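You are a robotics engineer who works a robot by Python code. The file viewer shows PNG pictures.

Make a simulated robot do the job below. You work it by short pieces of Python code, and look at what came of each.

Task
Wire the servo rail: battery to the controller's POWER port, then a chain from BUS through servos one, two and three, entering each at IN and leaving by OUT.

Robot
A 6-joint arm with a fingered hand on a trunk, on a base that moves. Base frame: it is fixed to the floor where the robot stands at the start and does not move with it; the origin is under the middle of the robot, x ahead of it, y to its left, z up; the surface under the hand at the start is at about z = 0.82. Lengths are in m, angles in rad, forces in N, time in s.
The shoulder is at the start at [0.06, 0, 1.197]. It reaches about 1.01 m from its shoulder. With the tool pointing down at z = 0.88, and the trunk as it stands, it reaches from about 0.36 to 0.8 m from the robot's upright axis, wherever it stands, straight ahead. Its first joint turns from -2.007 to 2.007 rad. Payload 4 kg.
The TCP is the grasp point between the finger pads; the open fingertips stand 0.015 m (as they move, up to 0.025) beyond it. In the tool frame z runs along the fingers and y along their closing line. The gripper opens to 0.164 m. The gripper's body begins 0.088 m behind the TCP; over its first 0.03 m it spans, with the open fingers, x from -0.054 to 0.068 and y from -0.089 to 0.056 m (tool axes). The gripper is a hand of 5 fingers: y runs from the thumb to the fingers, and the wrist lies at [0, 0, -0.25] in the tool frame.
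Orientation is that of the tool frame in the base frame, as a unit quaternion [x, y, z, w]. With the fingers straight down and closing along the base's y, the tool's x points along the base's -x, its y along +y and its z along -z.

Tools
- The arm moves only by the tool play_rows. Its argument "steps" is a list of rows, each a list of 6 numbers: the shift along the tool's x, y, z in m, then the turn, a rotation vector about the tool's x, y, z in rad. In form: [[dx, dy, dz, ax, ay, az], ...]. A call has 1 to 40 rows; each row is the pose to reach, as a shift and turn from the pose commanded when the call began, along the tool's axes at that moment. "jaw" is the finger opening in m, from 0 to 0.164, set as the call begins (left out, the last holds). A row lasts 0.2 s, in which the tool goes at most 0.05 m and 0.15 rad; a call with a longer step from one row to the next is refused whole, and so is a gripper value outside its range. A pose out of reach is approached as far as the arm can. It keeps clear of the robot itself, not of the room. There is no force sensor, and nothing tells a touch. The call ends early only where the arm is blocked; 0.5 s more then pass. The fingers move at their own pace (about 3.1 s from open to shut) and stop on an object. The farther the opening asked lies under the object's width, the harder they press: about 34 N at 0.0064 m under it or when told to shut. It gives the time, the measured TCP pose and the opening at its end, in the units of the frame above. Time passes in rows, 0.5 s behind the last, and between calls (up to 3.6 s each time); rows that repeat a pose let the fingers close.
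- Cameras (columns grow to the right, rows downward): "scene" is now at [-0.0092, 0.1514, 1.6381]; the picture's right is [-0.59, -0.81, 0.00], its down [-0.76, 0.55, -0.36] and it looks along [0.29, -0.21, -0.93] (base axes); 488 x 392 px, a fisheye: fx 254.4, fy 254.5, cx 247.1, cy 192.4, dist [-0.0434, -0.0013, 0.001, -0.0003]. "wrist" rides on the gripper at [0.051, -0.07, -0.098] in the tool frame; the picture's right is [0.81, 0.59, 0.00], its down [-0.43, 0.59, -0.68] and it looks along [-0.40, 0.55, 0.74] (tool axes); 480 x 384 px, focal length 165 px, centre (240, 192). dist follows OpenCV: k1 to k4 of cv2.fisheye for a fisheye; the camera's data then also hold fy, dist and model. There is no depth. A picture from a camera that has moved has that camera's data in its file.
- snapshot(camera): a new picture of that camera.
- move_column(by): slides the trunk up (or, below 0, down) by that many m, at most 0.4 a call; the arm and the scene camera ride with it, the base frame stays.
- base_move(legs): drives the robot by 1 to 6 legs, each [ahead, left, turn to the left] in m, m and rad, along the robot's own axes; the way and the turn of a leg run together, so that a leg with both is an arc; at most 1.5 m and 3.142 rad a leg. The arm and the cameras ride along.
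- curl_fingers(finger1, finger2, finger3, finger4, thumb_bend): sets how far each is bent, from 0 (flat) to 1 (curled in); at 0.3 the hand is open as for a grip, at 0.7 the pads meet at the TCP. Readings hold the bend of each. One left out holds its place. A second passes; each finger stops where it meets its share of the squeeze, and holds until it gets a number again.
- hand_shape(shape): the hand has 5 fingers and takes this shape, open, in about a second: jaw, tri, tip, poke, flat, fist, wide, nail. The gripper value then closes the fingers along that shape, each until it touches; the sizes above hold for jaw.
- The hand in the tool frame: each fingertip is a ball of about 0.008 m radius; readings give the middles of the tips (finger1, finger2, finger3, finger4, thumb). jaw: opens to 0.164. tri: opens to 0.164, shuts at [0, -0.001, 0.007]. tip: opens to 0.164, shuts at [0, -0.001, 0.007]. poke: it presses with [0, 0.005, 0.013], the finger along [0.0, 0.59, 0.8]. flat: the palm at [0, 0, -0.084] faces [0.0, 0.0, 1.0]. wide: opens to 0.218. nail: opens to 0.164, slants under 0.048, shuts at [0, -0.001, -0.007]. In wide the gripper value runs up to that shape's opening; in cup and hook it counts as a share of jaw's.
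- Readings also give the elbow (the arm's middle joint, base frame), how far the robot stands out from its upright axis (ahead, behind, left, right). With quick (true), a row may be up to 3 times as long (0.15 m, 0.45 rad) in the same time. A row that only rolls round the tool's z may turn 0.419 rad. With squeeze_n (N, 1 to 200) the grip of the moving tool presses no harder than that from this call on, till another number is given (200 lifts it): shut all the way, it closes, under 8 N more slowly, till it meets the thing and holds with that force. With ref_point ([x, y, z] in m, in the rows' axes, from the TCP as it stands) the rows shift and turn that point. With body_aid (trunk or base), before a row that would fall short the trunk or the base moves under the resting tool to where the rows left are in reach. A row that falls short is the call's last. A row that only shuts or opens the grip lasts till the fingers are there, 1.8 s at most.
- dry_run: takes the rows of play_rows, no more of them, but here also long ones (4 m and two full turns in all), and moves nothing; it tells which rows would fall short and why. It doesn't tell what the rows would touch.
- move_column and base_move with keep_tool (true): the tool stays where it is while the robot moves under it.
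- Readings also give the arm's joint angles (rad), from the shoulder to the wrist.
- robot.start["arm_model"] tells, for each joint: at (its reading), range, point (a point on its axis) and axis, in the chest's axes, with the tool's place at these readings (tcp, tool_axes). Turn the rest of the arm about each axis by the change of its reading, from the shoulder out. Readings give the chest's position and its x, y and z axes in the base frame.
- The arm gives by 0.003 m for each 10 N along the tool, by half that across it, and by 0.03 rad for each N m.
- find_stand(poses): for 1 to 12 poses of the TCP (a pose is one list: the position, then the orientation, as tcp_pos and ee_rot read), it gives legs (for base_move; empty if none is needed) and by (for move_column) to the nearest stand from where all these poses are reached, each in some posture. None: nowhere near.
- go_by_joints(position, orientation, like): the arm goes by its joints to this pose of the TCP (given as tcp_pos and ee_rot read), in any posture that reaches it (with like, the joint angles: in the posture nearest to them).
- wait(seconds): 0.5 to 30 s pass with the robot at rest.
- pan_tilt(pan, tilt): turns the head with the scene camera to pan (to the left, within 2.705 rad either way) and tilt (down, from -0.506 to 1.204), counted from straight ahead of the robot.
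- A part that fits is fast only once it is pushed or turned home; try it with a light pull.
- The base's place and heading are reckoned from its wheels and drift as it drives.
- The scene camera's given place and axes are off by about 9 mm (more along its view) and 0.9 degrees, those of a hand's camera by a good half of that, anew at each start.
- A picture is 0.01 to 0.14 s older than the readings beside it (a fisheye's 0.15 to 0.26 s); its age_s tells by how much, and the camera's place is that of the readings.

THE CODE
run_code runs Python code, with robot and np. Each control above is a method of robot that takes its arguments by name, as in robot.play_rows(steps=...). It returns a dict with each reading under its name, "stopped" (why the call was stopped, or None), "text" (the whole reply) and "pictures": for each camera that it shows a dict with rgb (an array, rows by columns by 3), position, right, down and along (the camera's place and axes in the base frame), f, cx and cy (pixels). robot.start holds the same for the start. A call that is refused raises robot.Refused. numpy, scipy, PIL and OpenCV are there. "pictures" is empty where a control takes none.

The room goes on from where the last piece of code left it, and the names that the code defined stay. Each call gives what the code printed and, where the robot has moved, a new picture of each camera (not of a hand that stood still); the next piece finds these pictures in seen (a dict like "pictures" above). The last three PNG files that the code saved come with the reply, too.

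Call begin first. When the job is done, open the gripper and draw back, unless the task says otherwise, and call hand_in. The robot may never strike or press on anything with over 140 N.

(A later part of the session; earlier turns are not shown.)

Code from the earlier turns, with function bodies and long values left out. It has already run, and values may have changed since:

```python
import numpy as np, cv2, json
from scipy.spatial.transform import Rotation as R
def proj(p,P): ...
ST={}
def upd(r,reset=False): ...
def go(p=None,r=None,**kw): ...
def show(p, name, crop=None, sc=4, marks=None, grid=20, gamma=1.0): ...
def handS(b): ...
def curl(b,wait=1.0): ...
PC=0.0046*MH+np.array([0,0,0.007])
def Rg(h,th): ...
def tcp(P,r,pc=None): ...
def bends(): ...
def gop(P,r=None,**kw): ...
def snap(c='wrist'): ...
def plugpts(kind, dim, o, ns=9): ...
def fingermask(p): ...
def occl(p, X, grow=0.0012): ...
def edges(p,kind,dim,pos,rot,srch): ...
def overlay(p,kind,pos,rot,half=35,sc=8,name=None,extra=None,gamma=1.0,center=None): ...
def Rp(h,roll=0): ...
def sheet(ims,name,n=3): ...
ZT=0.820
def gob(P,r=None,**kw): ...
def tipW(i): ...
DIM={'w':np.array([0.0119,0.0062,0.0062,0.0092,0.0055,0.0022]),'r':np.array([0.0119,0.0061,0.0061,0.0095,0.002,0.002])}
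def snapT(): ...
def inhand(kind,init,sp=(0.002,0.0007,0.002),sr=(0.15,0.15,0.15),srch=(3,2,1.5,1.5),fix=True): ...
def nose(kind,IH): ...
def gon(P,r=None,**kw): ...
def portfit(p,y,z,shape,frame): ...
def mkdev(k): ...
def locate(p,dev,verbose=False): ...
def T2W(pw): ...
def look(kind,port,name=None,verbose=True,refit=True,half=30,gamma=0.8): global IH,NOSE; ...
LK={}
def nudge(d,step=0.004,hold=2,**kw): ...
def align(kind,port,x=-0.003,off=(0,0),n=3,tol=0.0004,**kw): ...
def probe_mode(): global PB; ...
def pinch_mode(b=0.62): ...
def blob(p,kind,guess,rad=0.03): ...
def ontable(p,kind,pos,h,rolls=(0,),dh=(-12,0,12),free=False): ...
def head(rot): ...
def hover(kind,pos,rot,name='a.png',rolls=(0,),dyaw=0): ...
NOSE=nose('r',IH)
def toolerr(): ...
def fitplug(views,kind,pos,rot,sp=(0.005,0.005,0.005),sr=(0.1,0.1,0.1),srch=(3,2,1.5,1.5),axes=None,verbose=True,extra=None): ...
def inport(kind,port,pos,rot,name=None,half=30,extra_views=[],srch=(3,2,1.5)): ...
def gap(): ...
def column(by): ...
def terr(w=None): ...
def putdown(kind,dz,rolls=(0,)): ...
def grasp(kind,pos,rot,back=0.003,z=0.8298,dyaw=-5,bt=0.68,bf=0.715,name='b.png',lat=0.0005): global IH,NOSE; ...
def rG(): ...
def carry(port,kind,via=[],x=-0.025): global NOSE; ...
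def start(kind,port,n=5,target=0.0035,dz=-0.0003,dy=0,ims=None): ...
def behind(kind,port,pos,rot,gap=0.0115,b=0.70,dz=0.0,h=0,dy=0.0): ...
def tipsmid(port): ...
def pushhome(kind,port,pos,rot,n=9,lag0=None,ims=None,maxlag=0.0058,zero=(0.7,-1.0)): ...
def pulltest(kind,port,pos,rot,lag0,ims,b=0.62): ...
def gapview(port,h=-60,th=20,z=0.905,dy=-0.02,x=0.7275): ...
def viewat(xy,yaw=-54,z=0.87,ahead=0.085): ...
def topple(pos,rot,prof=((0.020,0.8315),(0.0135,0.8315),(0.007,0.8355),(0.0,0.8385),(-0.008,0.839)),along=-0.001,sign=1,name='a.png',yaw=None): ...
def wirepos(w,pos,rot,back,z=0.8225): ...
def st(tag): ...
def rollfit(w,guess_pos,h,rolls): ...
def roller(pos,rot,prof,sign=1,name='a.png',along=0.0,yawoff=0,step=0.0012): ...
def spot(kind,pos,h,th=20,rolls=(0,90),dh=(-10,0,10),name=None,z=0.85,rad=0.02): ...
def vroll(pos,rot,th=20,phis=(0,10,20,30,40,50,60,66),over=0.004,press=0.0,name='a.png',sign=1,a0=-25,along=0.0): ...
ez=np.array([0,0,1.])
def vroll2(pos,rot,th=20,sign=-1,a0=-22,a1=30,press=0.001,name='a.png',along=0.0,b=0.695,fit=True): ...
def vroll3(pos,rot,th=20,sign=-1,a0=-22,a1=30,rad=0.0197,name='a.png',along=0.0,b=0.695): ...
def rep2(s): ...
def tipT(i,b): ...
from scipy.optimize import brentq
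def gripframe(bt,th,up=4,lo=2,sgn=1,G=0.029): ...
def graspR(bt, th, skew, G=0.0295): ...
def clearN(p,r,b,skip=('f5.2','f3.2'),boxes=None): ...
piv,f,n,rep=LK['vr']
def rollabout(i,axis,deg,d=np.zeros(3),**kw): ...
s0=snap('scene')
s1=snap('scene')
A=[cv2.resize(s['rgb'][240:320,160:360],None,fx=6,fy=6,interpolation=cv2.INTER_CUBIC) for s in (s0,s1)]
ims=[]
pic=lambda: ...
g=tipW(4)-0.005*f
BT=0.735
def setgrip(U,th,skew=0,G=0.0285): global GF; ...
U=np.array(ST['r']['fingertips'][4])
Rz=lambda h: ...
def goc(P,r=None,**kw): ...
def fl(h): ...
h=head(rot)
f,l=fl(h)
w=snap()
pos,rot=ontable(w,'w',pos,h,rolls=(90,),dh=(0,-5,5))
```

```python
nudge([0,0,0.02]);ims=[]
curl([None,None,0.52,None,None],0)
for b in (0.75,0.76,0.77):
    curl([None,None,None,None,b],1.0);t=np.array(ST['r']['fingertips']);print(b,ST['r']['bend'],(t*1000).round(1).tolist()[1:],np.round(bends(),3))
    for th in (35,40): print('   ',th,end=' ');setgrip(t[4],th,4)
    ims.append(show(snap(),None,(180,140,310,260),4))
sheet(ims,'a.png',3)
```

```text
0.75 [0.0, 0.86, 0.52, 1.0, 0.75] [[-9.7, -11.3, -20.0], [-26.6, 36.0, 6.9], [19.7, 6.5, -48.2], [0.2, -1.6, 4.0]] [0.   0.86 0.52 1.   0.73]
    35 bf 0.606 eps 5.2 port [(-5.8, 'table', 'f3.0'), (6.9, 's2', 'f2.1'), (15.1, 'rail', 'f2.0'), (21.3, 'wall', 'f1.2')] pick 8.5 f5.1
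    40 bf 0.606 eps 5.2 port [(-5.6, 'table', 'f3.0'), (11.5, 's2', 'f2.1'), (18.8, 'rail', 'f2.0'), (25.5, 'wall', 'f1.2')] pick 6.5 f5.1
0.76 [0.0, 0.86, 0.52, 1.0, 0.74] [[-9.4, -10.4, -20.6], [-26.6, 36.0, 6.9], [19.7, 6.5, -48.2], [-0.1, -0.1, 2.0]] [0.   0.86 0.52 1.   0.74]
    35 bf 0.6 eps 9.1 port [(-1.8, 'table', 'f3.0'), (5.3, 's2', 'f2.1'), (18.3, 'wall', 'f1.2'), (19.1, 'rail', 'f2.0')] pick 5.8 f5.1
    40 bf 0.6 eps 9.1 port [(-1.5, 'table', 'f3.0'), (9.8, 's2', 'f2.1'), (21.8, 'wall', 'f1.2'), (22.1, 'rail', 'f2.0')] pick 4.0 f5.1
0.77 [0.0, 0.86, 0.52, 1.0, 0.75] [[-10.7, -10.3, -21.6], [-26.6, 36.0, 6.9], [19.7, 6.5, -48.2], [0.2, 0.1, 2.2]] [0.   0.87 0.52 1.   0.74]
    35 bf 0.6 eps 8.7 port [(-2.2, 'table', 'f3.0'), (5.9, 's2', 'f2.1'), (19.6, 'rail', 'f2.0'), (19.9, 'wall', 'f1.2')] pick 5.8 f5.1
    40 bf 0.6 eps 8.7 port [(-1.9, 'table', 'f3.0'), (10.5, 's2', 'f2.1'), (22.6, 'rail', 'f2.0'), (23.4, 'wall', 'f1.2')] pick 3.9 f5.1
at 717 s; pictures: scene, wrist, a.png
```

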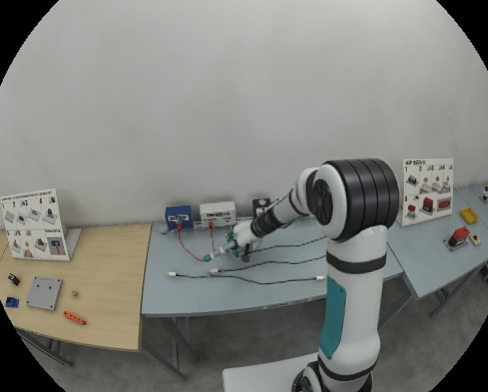

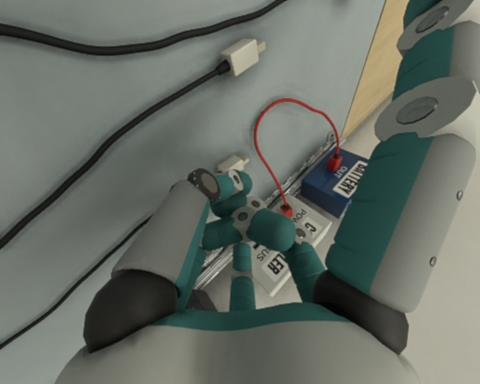

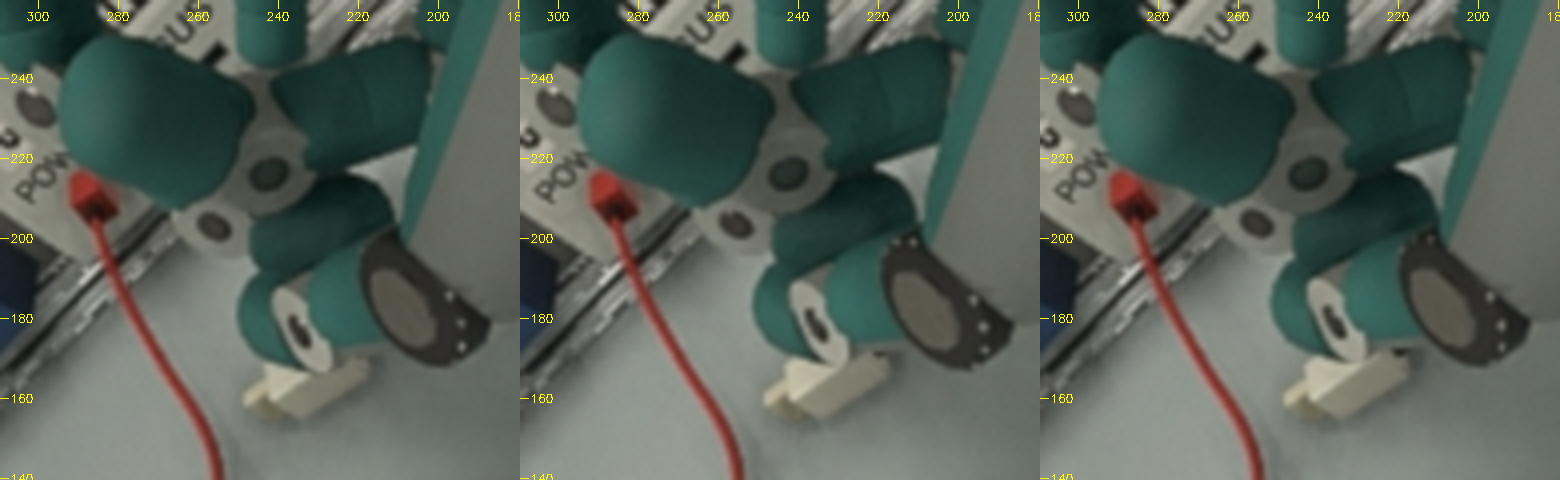

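```python
goc(np.r_[pos[:2]-[0.04,0.03],0.97],Rg(82,15),quiet=True)
curl([None,None,0.45,None,0.45],1.0)
curl([None,0.45,None,None,None],2.0);curl([None,None,None,0.45,None],3.0)
curl([None,1.0,None,None,None],3.0);curl([None,None,None,0.9,None],3.0);print(ST['r']['bend'],(np.array(ST['r']['fingertips'])*1000).round(1).tolist())
ims=[]
for b in (0.74,0.755,0.77):
    curl([None,None,None,None,b],2.0 if b==0.74 else 1.0);t=np.array(ST['r']['fingertips']);print(b,ST['r']['bend'],(t*1000).round(1).tolist()[1:],np.round(bends(),3))
    for th in (35,40): print('   ',th,end=' ');setgrip(t[4],th,4)
    ims.append(show(snap(),None,(180,140,310,260),4))
sheet(ims,'a.png',3)
```

```text
[0.0, 1.0, 0.45, 0.87, 0.45] [[111.6, -36.4, -11.5], [-12.3, -17.9, -49.2], [-33.7, 48.0, 6.4], [12.5, 3.9, -21.8], [-0.1, -60.2, 6.2]]
0.74 [0.0, 1.0, 0.45, 0.87, 0.75] [[-12.3, -17.9, -49.2], [-33.7, 48.0, 6.4], [12.5, 3.9, -21.8], [0.0, -0.8, 1.3]] [0.    1.    0.455 0.865 0.74 ]
    35 bf 0.604 eps 10.6 port [(-0.5, 'table', 'f3.0'), (7.9, 's2', 'f2.0'), (15.5, 'wall', 'f1.2'), (22.1, 'rail', 'f2.0')] pick 5.1 f5.1
    40 bf 0.604 eps 10.6 port [(-0.2, 'table', 'f3.0'), (11.3, 's2', 'f4.2'), (18.9, 'wall', 'f1.2'), (25.3, 'rail', 'f2.0')] pick 3.4 f5.1
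0.755 [0.0, 1.0, 0.45, 0.87, 0.77] [[-12.3, -17.9, -49.2], [-33.7, 48.0, 6.4], [12.5, 3.9, -21.8], [-0.3, 1.0, 1.1]] [0.    1.    0.455 0.865 0.745]
    35 bf 0.596 eps 10.9 port [(0.5, 'table', 'f3.0'), (7.3, 's2', 'f2.0'), (17.4, 'wall', 'f1.2'), (24.0, 'rail', 'f3.1')] pick 4.4 f5.1
    40 bf 0.596 eps 10.9 port [(0.7, 'table', 'f3.0'), (11.5, 's2', 'f4.2'), (20.5, 'wall', 'f1.2'), (25.6, 'rail', 'f3.1')] pick 2.5 f5.1
0.77 [0.0, 1.0, 0.45, 0.87, 0.76] [[-12.3, -17.9, -49.2], [-33.7, 48.0, 6.4], [14.2, 5.4, -22.6], [-0.7, 2.8, -0.9]] [0.    1.    0.455 0.875 0.755]
    35 bf 0.59 eps 15.1 port [(4.9, 's2', 'f2.0'), (5.2, 'table', 'f3.0'), (14.4, 'wall', 'f1.2'), (24.0, 'rail', 'f3.1')] pick 1.3 f5.1
    40 bf 0.59 eps 15.1 port [(5.5, 'table', 'f3.0'), (9.5, 's2', 'f2.0'), (16.6, 'wall', 'f1.2'), (25.8, 'rail', 'f3.1')] pick -0.4 f5.1
at 743 s; pictures: scene, wrist, a.png
```

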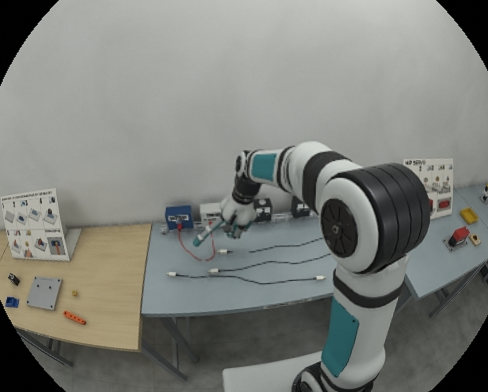

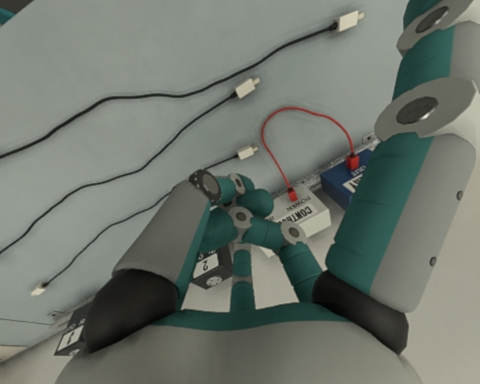

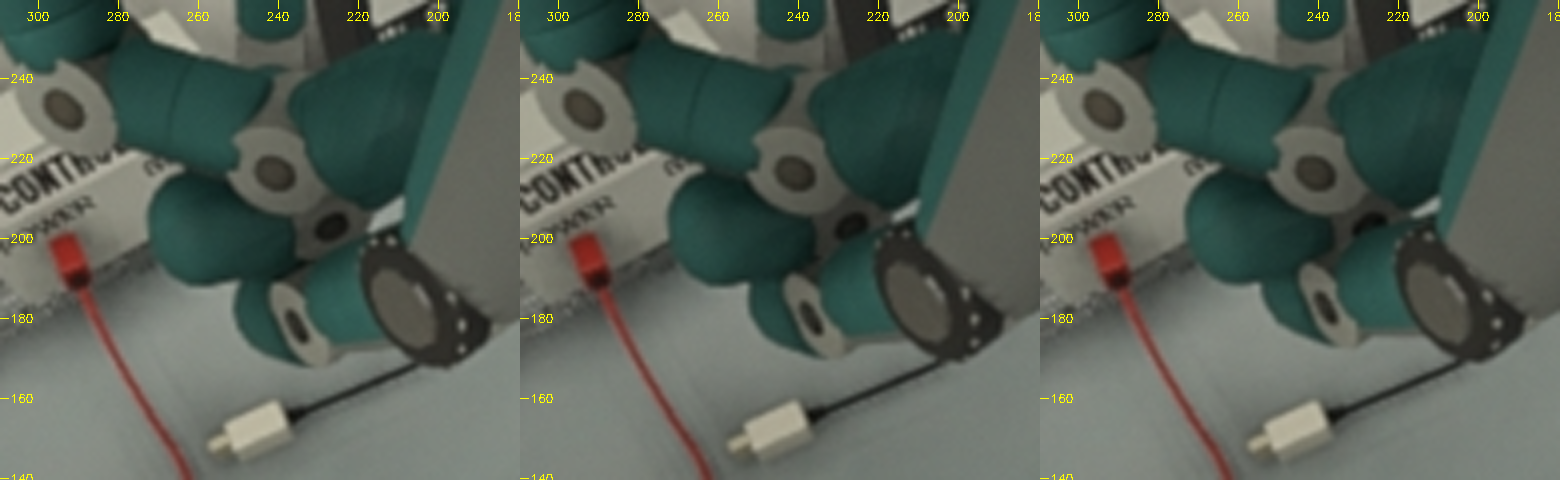

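```python
curl([None,None,0.45,None,0.45],2.0)
curl([None,None,None,0.45,None],2.5);curl([None,0.45,None,None,None],3.0)
curl([None,None,None,1.0,None],3.0);curl([None,1.0,None,None,None],3.5);print(ST['r']['bend'],(np.array(ST['r']['fingertips'])*1000).round(1).tolist())
ims=[]
for b in (0.73,0.745,0.76,0.775):
    curl([None,None,None,None,b],2.0 if b==0.73 else 1.0);t=np.array(ST['r']['fingertips']);print(b,ST['r']['bend'],(t*1000).round(1).tolist()[1:],np.round(bends(),3))
    setgrip(t[4],40,6);p,q=snapT()
    IH=(GF['C']+GF['Rp'].inv().apply([0.003,0,0]),GF['Rp'].inv()*R.from_euler('y',0))
    o=IH[1].inv().apply(q['position']-IH[0]);P=plugpts('w',DIM['w'],o)[0]
    ims.append(show(q,None,(210,150,290,230),6,marks=proj(q,IH[1].apply(P)+IH[0])))
sheet(ims,'a.png',2)
```

```text
[0.0, 0.9, 0.45, 1.0, 0.45] [[111.6, -36.4, -11.5], [-8.6, -13.3, -30.5], [-33.7, 48.0, 6.4], [21.5, 6.7, -53.1], [-0.6, -60.7, 5.2]]
0.73 [0.0, 0.9, 0.45, 1.0, 0.75] [[-8.6, -13.3, -30.5], [-33.7, 48.0, 6.4], [21.5, 6.7, -53.1], [0.2, -1.6, 4.0]] [0.    0.915 0.455 1.    0.73 ]
bf 0.606 eps 5.2 port [(-4.2, 'table', 'f3.0'), (13.4, 's2', 'f2.0'), (20.2, 'rail', 'f2.0'), (22.0, 'wall', 'f1.2')] pick 6.5 f5.1
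0.745 [0.0, 0.9, 0.45, 1.0, 0.76] [[-8.6, -13.3, -30.5], [-33.7, 48.0, 6.4], [21.5, 6.7, -53.1], [0.4, -0.9, 3.6]] [0.    0.915 0.455 1.    0.73 ]
bf 0.604 eps 5.9 port [(-3.4, 'table', 'f3.0'), (13.0, 's2', 'f2.0'), (21.4, 'rail', 'f2.0'), (22.5, 'wall', 'f1.2')] pick 5.4 f5.1
0.76 [0.0, 0.91, 0.45, 1.0, 0.75] [[-8.6, -13.3, -30.5], [-33.7, 48.0, 6.4], [22.1, 7.0, -53.9], [-0.3, 1.3, 0.2]] [0.    0.915 0.455 1.    0.75 ]
bf 0.596 eps 12.8 port [(3.9, 'table', 'f3.0'), (9.2, 's2', 'f2.0'), (14.7, 'wall', 'f1.2'), (26.5, 'rail', 'f2.0')] pick 1.5 f5.1
0.775 [0.0, 0.91, 0.45, 1.0, 0.76] [[-8.6, -13.3, -30.5], [-33.7, 48.0, 6.4], [22.1, 7.0, -53.9], [-0.6, 1.4, 0.0]] [0.    0.915 0.455 1.    0.75 ]
bf 0.595 eps 13.2 port [(4.5, 'table', 'f3.0'), (8.9, 's2', 'f2.0'), (13.6, 'wall', 'f1.2'), (26.7, 'rail', 'f2.0')] pick 1.4 f5.1
at 772 s; pictures: scene, wrist, a.png
```

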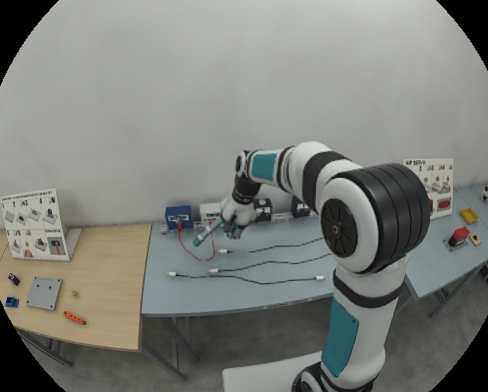

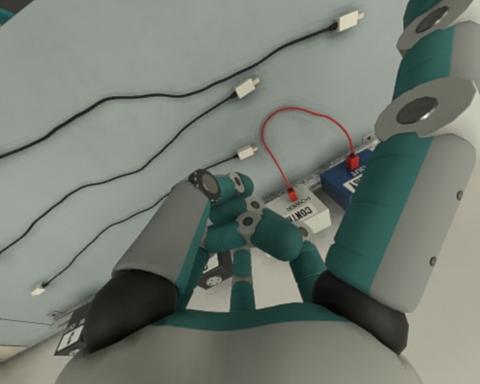

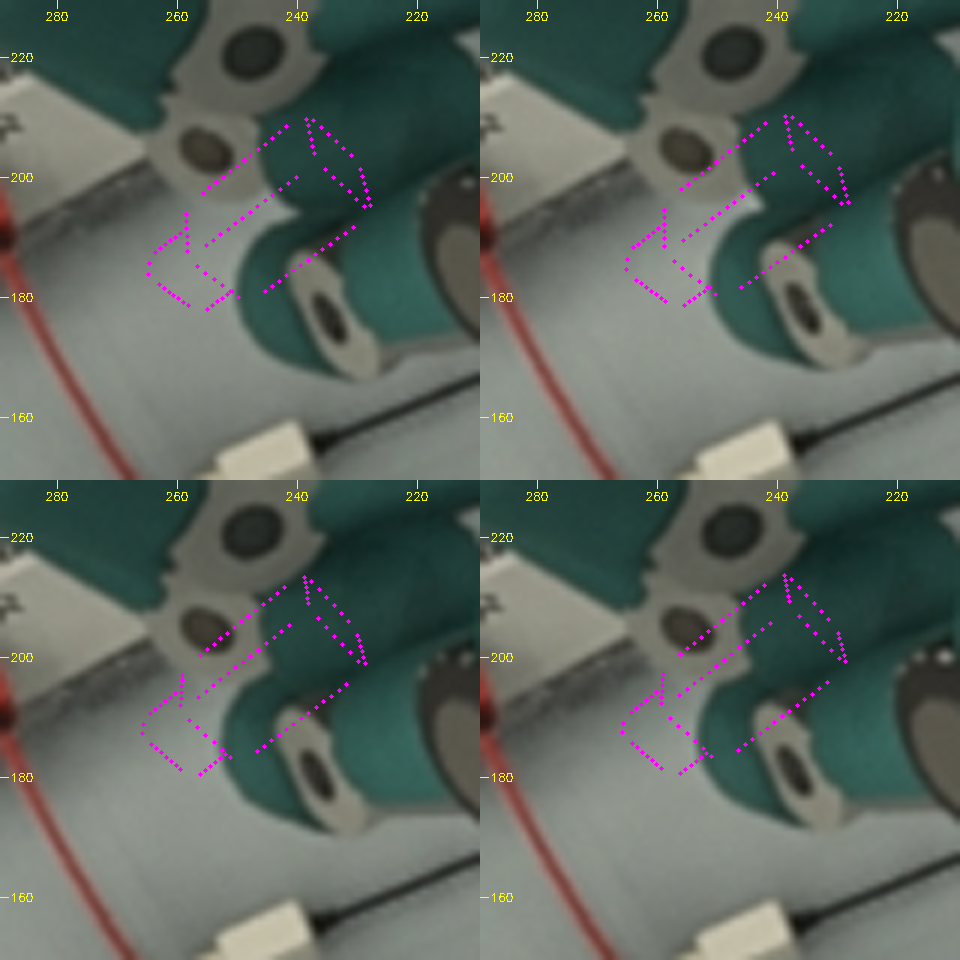

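```python
def inhand2(init,sp=(0.002,0.0007,0.0015),sr=(0.06,0.08,0.08),srch=(3,2,1.5,1.5),verbose=True):
    p,q=snapT();t=q['tips'];mid=(t[2]+t[4])/2;pos,rot=init;G=GF['Rp']
    A=G.as_matrix()[[0,2,1]]
    pos,rot,inf=fitplug([q],'w',pos,rot,sp=sp,sr=sr,srch=srch,axes=A,verbose=False)
    if verbose: print('in hand: rel tips',(G.apply(pos-mid)*1000).round(1),'rpy',(G*rot).as_euler('xyz',degrees=True).round(1),'nose',(G.apply(nose('w',(pos,rot))-GF['C'])*1000).round(1),'n',inf['n'],'line',(G.apply(t[4]-t[2])*1000).round(1),'sd',np.degrees(np.sqrt(np.diag(inf['cov'])[3:])).round(1))
    return (pos,rot),p,q
def hover2(pos,h,name='a.png',rolls=(90,),rad=0.012):
    f,l=fl(h)
    goc(np.r_[pos[:2],0.88]-0.03*f+0.004*l,Rz(h)*GF['Rk'],quiet=True)
    goc(np.r_[pos[:2],0.848]-0.034*f+0.006*l,hold=3,quiet=True)
    w=snap();pos,rot=ontable(w,'w',blob(w,'w',pos,rad),h,rolls=rolls,dh=(0,-6,6));LK['im']=overlay(w,'w',pos,rot,30,10,name);return pos,rot
def grasp2(pos,rot,back=0.004,z=0.8300,name='b.png',off=0.003):
    global IH,NOSE
    h=head(rot);f,l=fl(h);r=Rz(h)*GF['Rk'];P=np.r_[pos[:2],z]-back*f;rot=Rp(h,-90)
    curl([None,None,GF['bf']-0.06,None,None],0.5)
    goc(P+[0,0,0.016]+off*l,r,quiet=True,hold=1,step=0.008);e1=terr()
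    goc(P+[0,0,0.005]+off*l,r,hold=2,margin=-3,step=0.004,quiet=True);e2=terr()
    e=0.35*e1+0.65*e2;print('track err',e1*1000,e2*1000)
    goc(P-e+off*l,r,hold=1,margin=-5,step=0.003,quiet=True)
    goc(P-e+0.0005*l,r,hold=2,margin=-5,step=0.003,quiet=True)
    w0=snap();tt=lambda:[(np.array([f,l,ez])@(tipW(i)-np.r_[pos[:2],ZT])*1000).round(1) for i in (4,2)]
    print('err',(terr(w0)-e)*1000,'tips',*tt())
    p0,r0,_=fitplug([w0],'w',pos,rot,sp=(0.002,0.002,0.0008),sr=(0.02,0.08,0.02),srch=(3,2,1.5));ims=[overlay(w0,'w',p0,r0,25,10)]
    curl([None,None,GF['bf']+0.06,None,None],1.0);print('tips',*tt(),ST['r']['bend'],gap())
    w1=snap()
    p1,r1,_=fitplug([w1],'w',p0,r0,sp=(0.002,0.002,0.001),sr=(0.06,0.1,0.06),srch=(3,2,1.5));ims.append(overlay(w1,'w',p1,r1,25,10))
    tp_,tr=T2W(w1);IH=(tr.inv().apply(p1-tp_),tr.inv()*r1)
    IH,p,q=inhand2(IH,sr=(0.02,0.02,0.02))
    go(ST['cp']+[0,0,0.015],step=0.005,margin=-6,hold=2,quiet=True)
    IH,p,q=inhand2(IH);ims.append(overlay(q,'w',*IH,25,10));NOSE=nose('w',IH)
    sheet(ims,name,3)
setgrip(np.array([-0.0003,0.0013,0.0002]),38,8)
curl([None,None,GF['bf']-0.06,None,None],0.5)
pos,rot=hover2(pos,head(rot))
```

```text
bf 0.596 eps 12.8 port [(5.1, 'table', 'f3.0'), (7.0, 's2', 'f2.0'), (9.9, 'wall', 'f1.2'), (25.1, 'rail', 'f2.0')] pick 2.2 f5.1
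plug [0.613  0.1719 0.8255] rpy [89.2  0.1 82.4] score 0.56
at 776 s; pictures: scene, wrist, a.png
```

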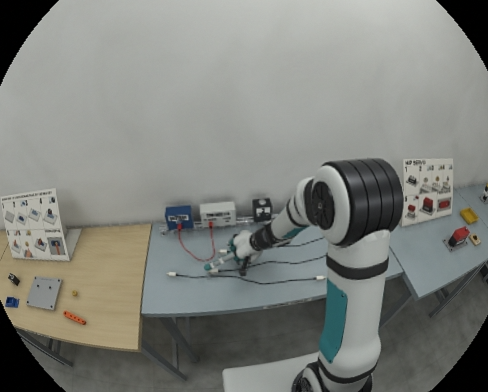

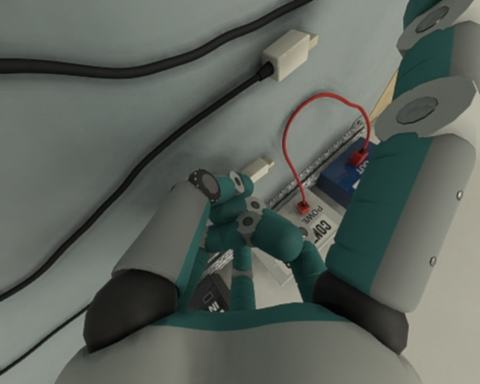

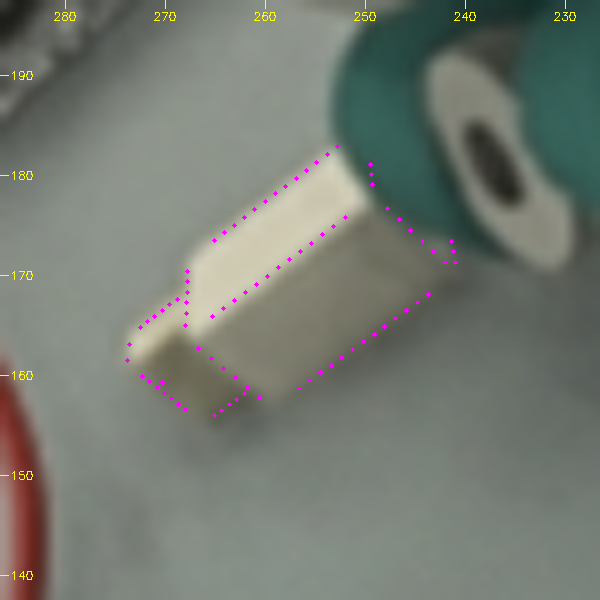

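```python
r=Rz(head(rot))*GF['Rk'];S,N=handS(bends());X=r.apply(S[:,:3]-GF['C'])+np.r_[pos[:2],0.83]
for k in ('f1.2','f5.0','cam','f4.0'):
    m=[i for i in range(len(N)) if N[i]==k];i=m[np.argmin(X[m,2]-S[m,3])];print(k,X[i],round((X[i,2]-S[i,3]-ZT)*1000,1))
grasp2(pos,rot)
```

```text
f1.2 [0.5214 0.2588 0.8623] 34.3
f5.0 [0.5451 0.1471 0.8406] 9.1
cam [0.4733 0.1552 0.8955] 55.5
f4.0 [0.5843 0.1216 0.8458] 14.3
track err [-0.2793  1.0607 -1.3566] [-0.9776  1.5452 -0.8529]
err [ 0.4835 -0.2755  0.1977] tips [-1.8 14.1  9.9] [ -9.1 -27.9  11.9]
fit [0.6127 0.1709 0.8254] rpy [-89.9  -0.6  86.9] n 23
tips [-2.1 11.4 17.4] [ -2.9 -13.5   9.5] [0.0, 0.91, 0.59, 1.0, 0.83] 26.2
fit [0.6152 0.1729 0.8273] rpy [-89.8   0.6  92. ] n 29
in hand: rel tips [ 3.1  7.  -0.5] rpy [ 0.5 -9.5  1. ] nose [25.8  6.2  1.4] n 25 line [ 1.  -8.1 24.9] sd [1.1 0.9 0.9]
in hand: rel tips [ 4.4  5.6 -2.7] rpy [-0.5 -2.1  4.7] nose [24.9  7.7 -1.6] n 31 line [  2.1 -11.1  23.9] sd [2.6 2.1 1.7]
at 785 s; pictures: scene, wrist, b.png
```

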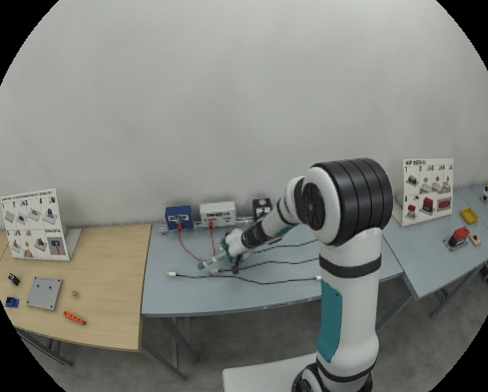

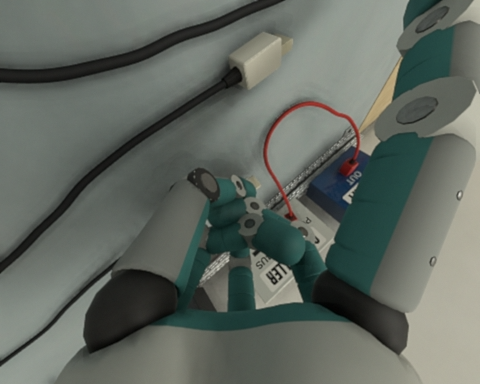

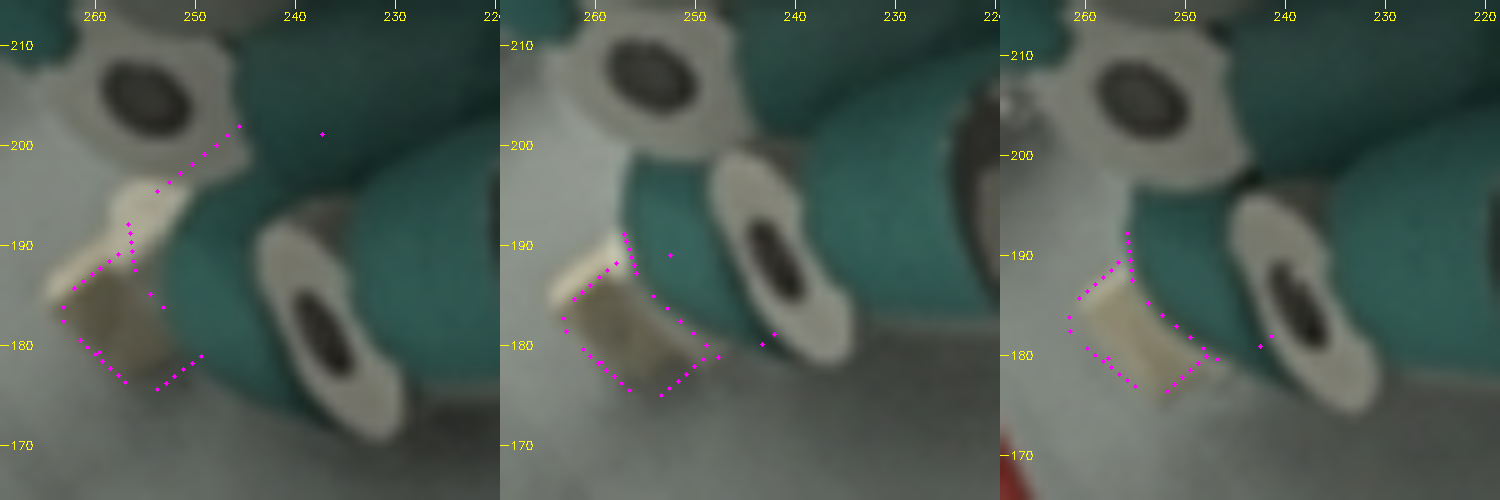

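```python
nudge([0,0,0.025],margin=-6);ims=[]
for k in range(2):
    upd(robot.wait(seconds=1.5));p,q=snapT();print(ST['r']['bend'],(q['tips']*1000).round(1).tolist()[1:]);ims.append(show(q,None,(240,165,275,200),18,grid=10,gamma=0.8))
sheet(ims,'a.png',2)
```

```text
[0.0, 0.92, 0.6, 1.0, 0.79] [[-7.9, -13.1, -32.0], [-17.8, 18.5, 10.5], [21.7, 7.8, -56.4], [-0.3, 5.1, -4.1]]
[0.0, 0.92, 0.6, 1.0, 0.79] [[-7.9, -13.1, -32.0], [-17.8, 18.5, 10.5], [21.7, 7.8, -56.4], [-0.3, 5.1, -4.1]]
at 790 s; pictures: scene, wrist, a.png
```

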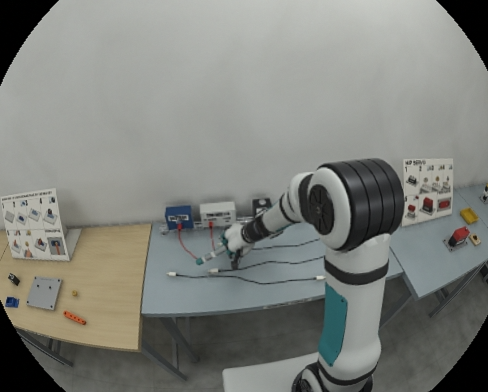

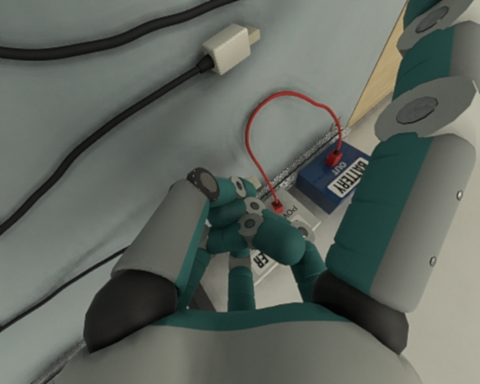

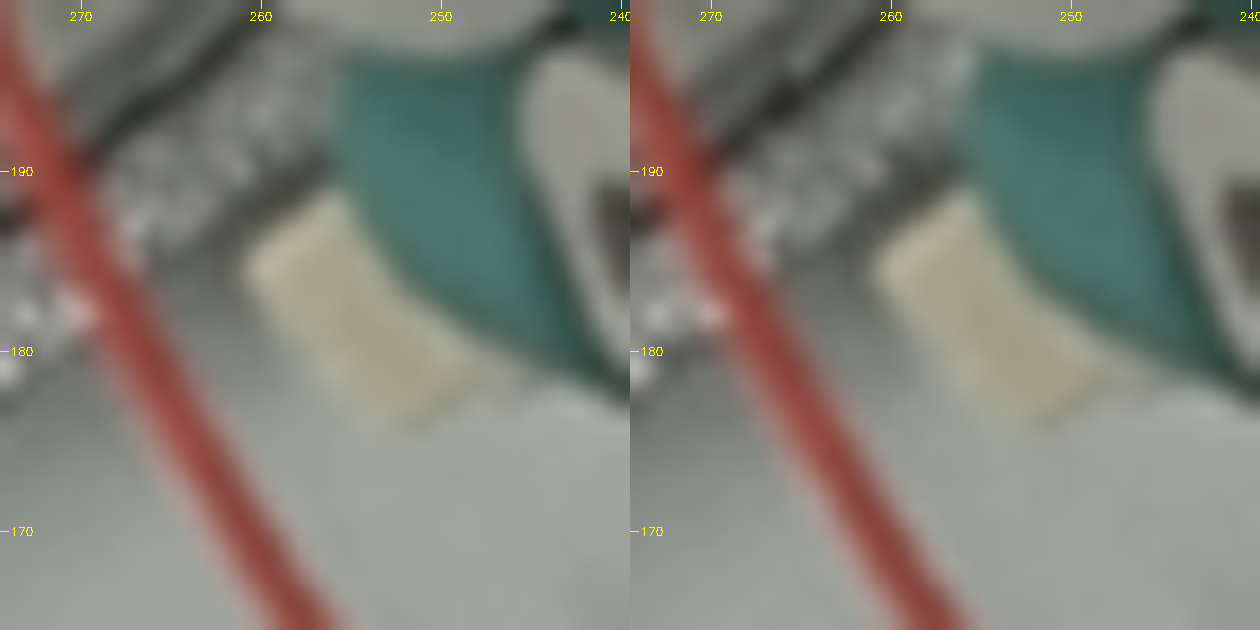

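```python
h=head(rot);f,l=fl(h)
go(ST['cp']+[-0.008,-0.012,0],step=0.005,quiet=True,margin=-6)
go(ST['cp']+[0,0,-0.0385],step=0.004,quiet=True,margin=-6,hold=1);print(tipW(2),tipW(4))
curl([None,None,0.54,None,None],0.5)
nudge([0,0,0.025],margin=-6)
curl([None,None,0.62,None,0.62],1.0);print(ST['r']['bend'])
pos,rot=spot('w',pos+[-0.008,-0.012,0],h,th=35,name='a.png',rolls=(90,),z=0.848)
```

```text
[0.6166 0.1534 0.8303] [0.5936 0.1585 0.836 ]
[0.0, 0.92, 0.62, 1.0, 0.62]
plug [0.6051 0.1613 0.8259] rpy [89.5  0.2 78.8] score 0.49
at 801 s; pictures: scene, wrist, a.png
```

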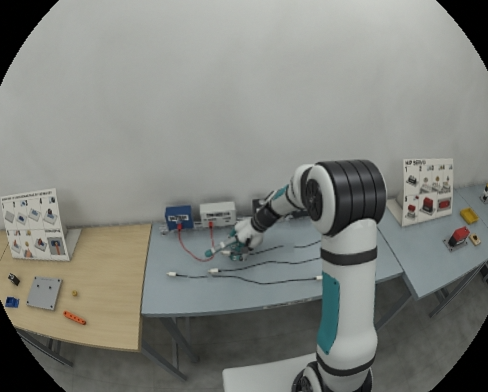

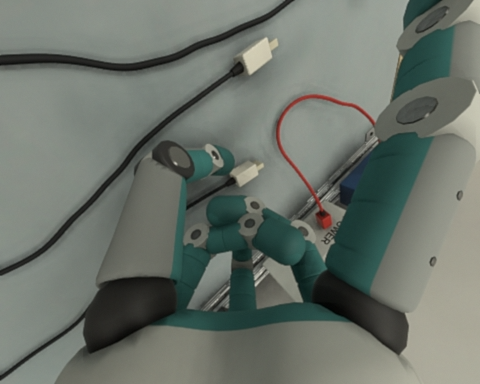

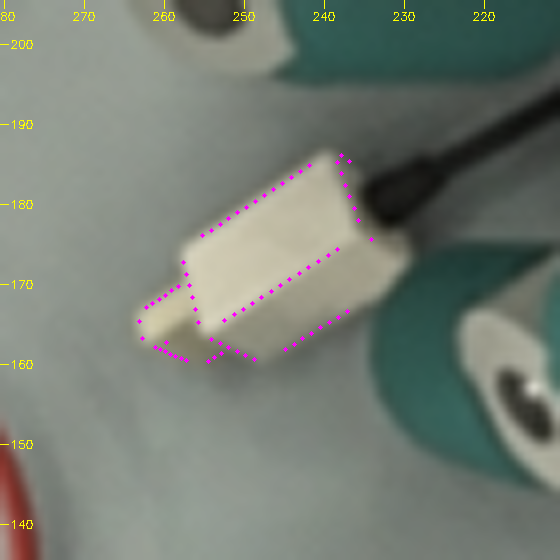

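```python
GF=dict(C=PC.copy(),Rp=Rg(0,35),Rk=Rg(0,35))
def graspB(pos,rot,back=0.0192,z=0.8298,bt=0.69,bf=0.73,name='b.png',th=35,dyaw=0):
    global IH,NOSE
    h=head(rot);f,l=fl(h);r=Rg(h+dyaw,th);P=np.r_[pos[:2],z]-back*f;rot=Rp(h,-90)
    curl([None,None,0.64,None,0.64],0)
    gop(P+[0,0,0.014],r,quiet=True,hold=1,step=0.008);e1=terr()
    gop(P+[0,0,0.0045],r,hold=2,margin=-3,step=0.004,quiet=True);e2=terr()
    e=0.35*e1+0.65*e2;print('track err',e1*1000,e2*1000)
    curl([None,None,0.665,None,None],0);curl([None,None,None,None,bt],0)
    gop(P-e,r,hold=2,margin=-4,step=0.004,quiet=True)
    w0=snap();tt=lambda:[(np.array([f,l,ez])@(tipW(i)-np.r_[pos[:2],ZT])*1000).round(1) for i in (4,2)]
    print('err',(terr(w0)-e)*1000,'tips',*tt())
    p0,r0,_=fitplug([w0],'w',pos,rot,sp=(0.002,0.002,0.0008),sr=(0.02,0.08,0.02),srch=(3,2,1.5));ims=[overlay(w0,'w',p0,r0,25,10)]
    curl([None,None,bf,None,None],1.0);print('tips',*tt(),ST['r']['bend'],gap())
    w1=snap()
    p1,r1,_=fitplug([w1],'w',p0,r0,sp=(0.002,0.002,0.001),sr=(0.2,0.1,0.1),srch=(3,2,1.5));ims.append(overlay(w1,'w',p1,r1,25,10))
    tp_,tr=T2W(w1);IH=(tr.inv().apply(p1-tp_),tr.inv()*r1)
    go(ST['cp']+[0,0,0.012],step=0.004,margin=-6,hold=2,quiet=True)
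    IH,p,q=inhand2(IH,sp=(0.002,0.002,0.002),sr=(0.2,0.15,0.15),srch=(4,3,2,1.5));ims.append(overlay(q,'w',*IH,25,10));NOSE=nose('w',IH)
    sheet(ims,name,3)
graspB(pos,rot)
```

```text
track err [-0.172  -1.0975 -1.6822] [ 0.3218  0.3633 -1.5134]
err [-0.019   0.8363  0.456 ] tips [-18.1   8.7  13. ] [-17.6 -14.6  10. ]
fit [0.6064 0.1607 0.8266] rpy [-90.4   0.2  79.3] n 64
tips [-20.1  12.7  11.6] [-17.7  -1.9  16.1] [0.0, 0.92, 0.73, 1.0, 0.69] 15.5
fit [0.6068 0.1631 0.8269] rpy [-90.9   5.   87.3] n 23
in hand: rel tips [18.5 -3.  -9. ] rpy [-79.6  12.    8.8] nose [40.1  2.9 -9.9] n 32 line [-1.4 13.3 -4.5] sd [2.  1.9 1.9]
at 810 s; pictures: scene, wrist, b.png
```

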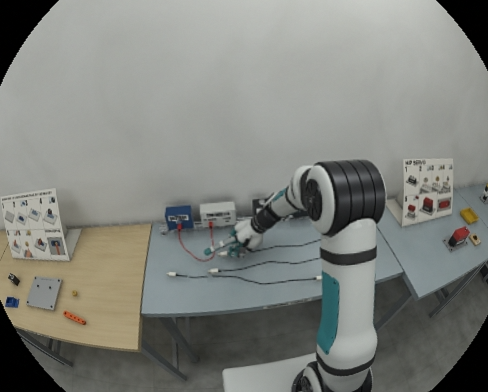

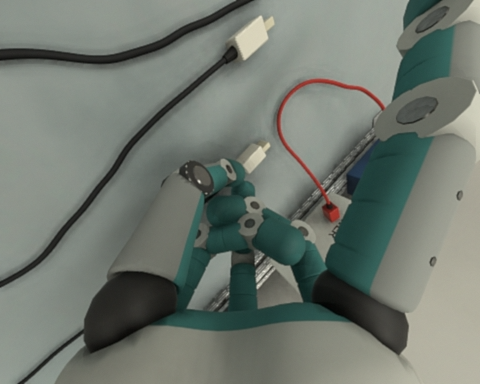

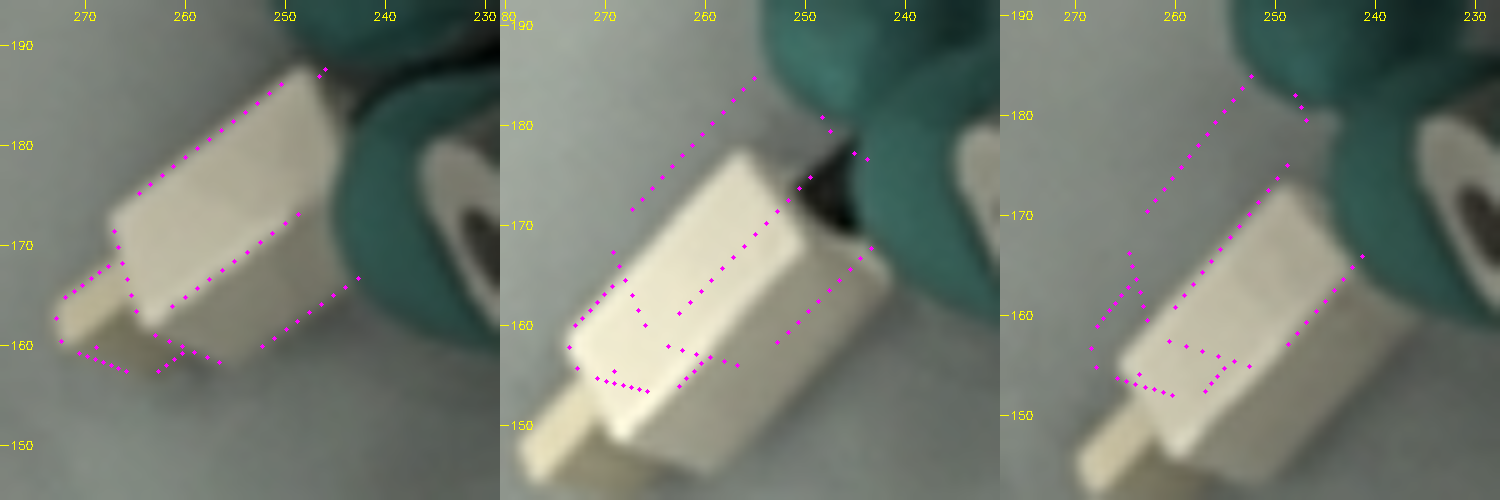

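```python
def graspB(pos,rot,back=0.0205,z=0.8293,bt=0.685,bf=0.705,name='b.png',th=35,dyaw=0):
    global IH,NOSE
    h=head(rot);f,l=fl(h);r=Rg(h+dyaw,th);P=np.r_[pos[:2],z]-back*f;rot=Rp(h,-90)
    curl([None,None,0.65,None,0.65],0)
    gop(P+[0,0,0.014],r,quiet=True,hold=1,step=0.008);e1=terr()
    gop(P+[0,0,0.004],r,hold=2,margin=-3,step=0.004,quiet=True);e2=terr()
    e=0.35*e1+0.65*e2;print('track err',e1*1000,e2*1000)
    gop(P-e,r,hold=2,margin=-4,step=0.004,quiet=True)
    tt=lambda:[(np.array([f,l,ez])@(tipW(i)-np.r_[pos[:2],ZT])*1000).round(1) for i in (4,2)]
    print('down',*tt())
    curl([None,None,0.67,None,None],0);curl([None,None,None,None,bt],0)
    w0=snap()
    print('err',(terr(w0)-e)*1000,'tips',*tt())
    p0,r0,_=fitplug([w0],'w',pos,rot,sp=(0.002,0.002,0.0008),sr=(0.02,0.08,0.02),srch=(3,2,1.5));ims=[overlay(w0,'w',p0,r0,30,8)]
    curl([None,None,bf,None,None],1.0);print('tips',*tt(),ST['r']['bend'],gap())
    w1=snap()
    p1,r1,_=fitplug([w1],'w',p0,r0,sp=(0.002,0.002,0.001),sr=(0.2,0.1,0.1),srch=(4,3,2,1.5));ims.append(overlay(w1,'w',p1,r1,30,8))
    tp_,tr=T2W(w1);IH=(tr.inv().apply(p1-tp_),tr.inv()*r1)
    go(ST['cp']+[0,0,0.012],step=0.004,margin=-6,hold=2,quiet=True)
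    IH,p,q=inhand2(IH,sp=(0.002,0.002,0.002),sr=(0.2,0.15,0.15),srch=(4,3,2,1.5));ims.append(overlay(q,'w',*IH,30,8));NOSE=nose('w',IH)
    sheet(ims,name,3)
curl([None,None,0.62,None,0.62],0.5);nudge([0,0,0.008])
pos,rot=spot('w',pos+[-0.004,0.006,0],88,th=35,name='a.png',rolls=(90,),z=0.848)
graspB(pos,rot)
```

```text
plug [0.6015 0.1712 0.826 ] rpy [89.5 -0.1 91.9] score 0.5
track err [-0.1375 -0.8413 -1.5791] [ 0.7779  0.5162 -0.2081]
down [-21.6  15.7  10.3] [-20.2 -17.    8.7]
err [-0.1814  0.0997 -0.1429] tips [-21.    9.2  12.6] [-19.4 -14.8  10.2]
fit [0.6004 0.1725 0.8264] rpy [-90.7   0.7  90.1] n 73
tips [-20.5   7.7  12.5] [-19.4  -7.5  10.2] [0.0, 0.92, 0.7, 1.0, 0.7] 15.4
fit [0.597  0.1711 0.8252] rpy [-60.9  14.8  78.5] n 39
in hand: rel tips [18.4  3.5 -5.1] rpy [-36.2  17.5  -9.2] nose [39.2  0.8 -9.9] n 30 line [-0.8 17.   0.1] sd [1.2 4.7 1.6]
at 824 s; pictures: scene, wrist, a.png, b.png
```

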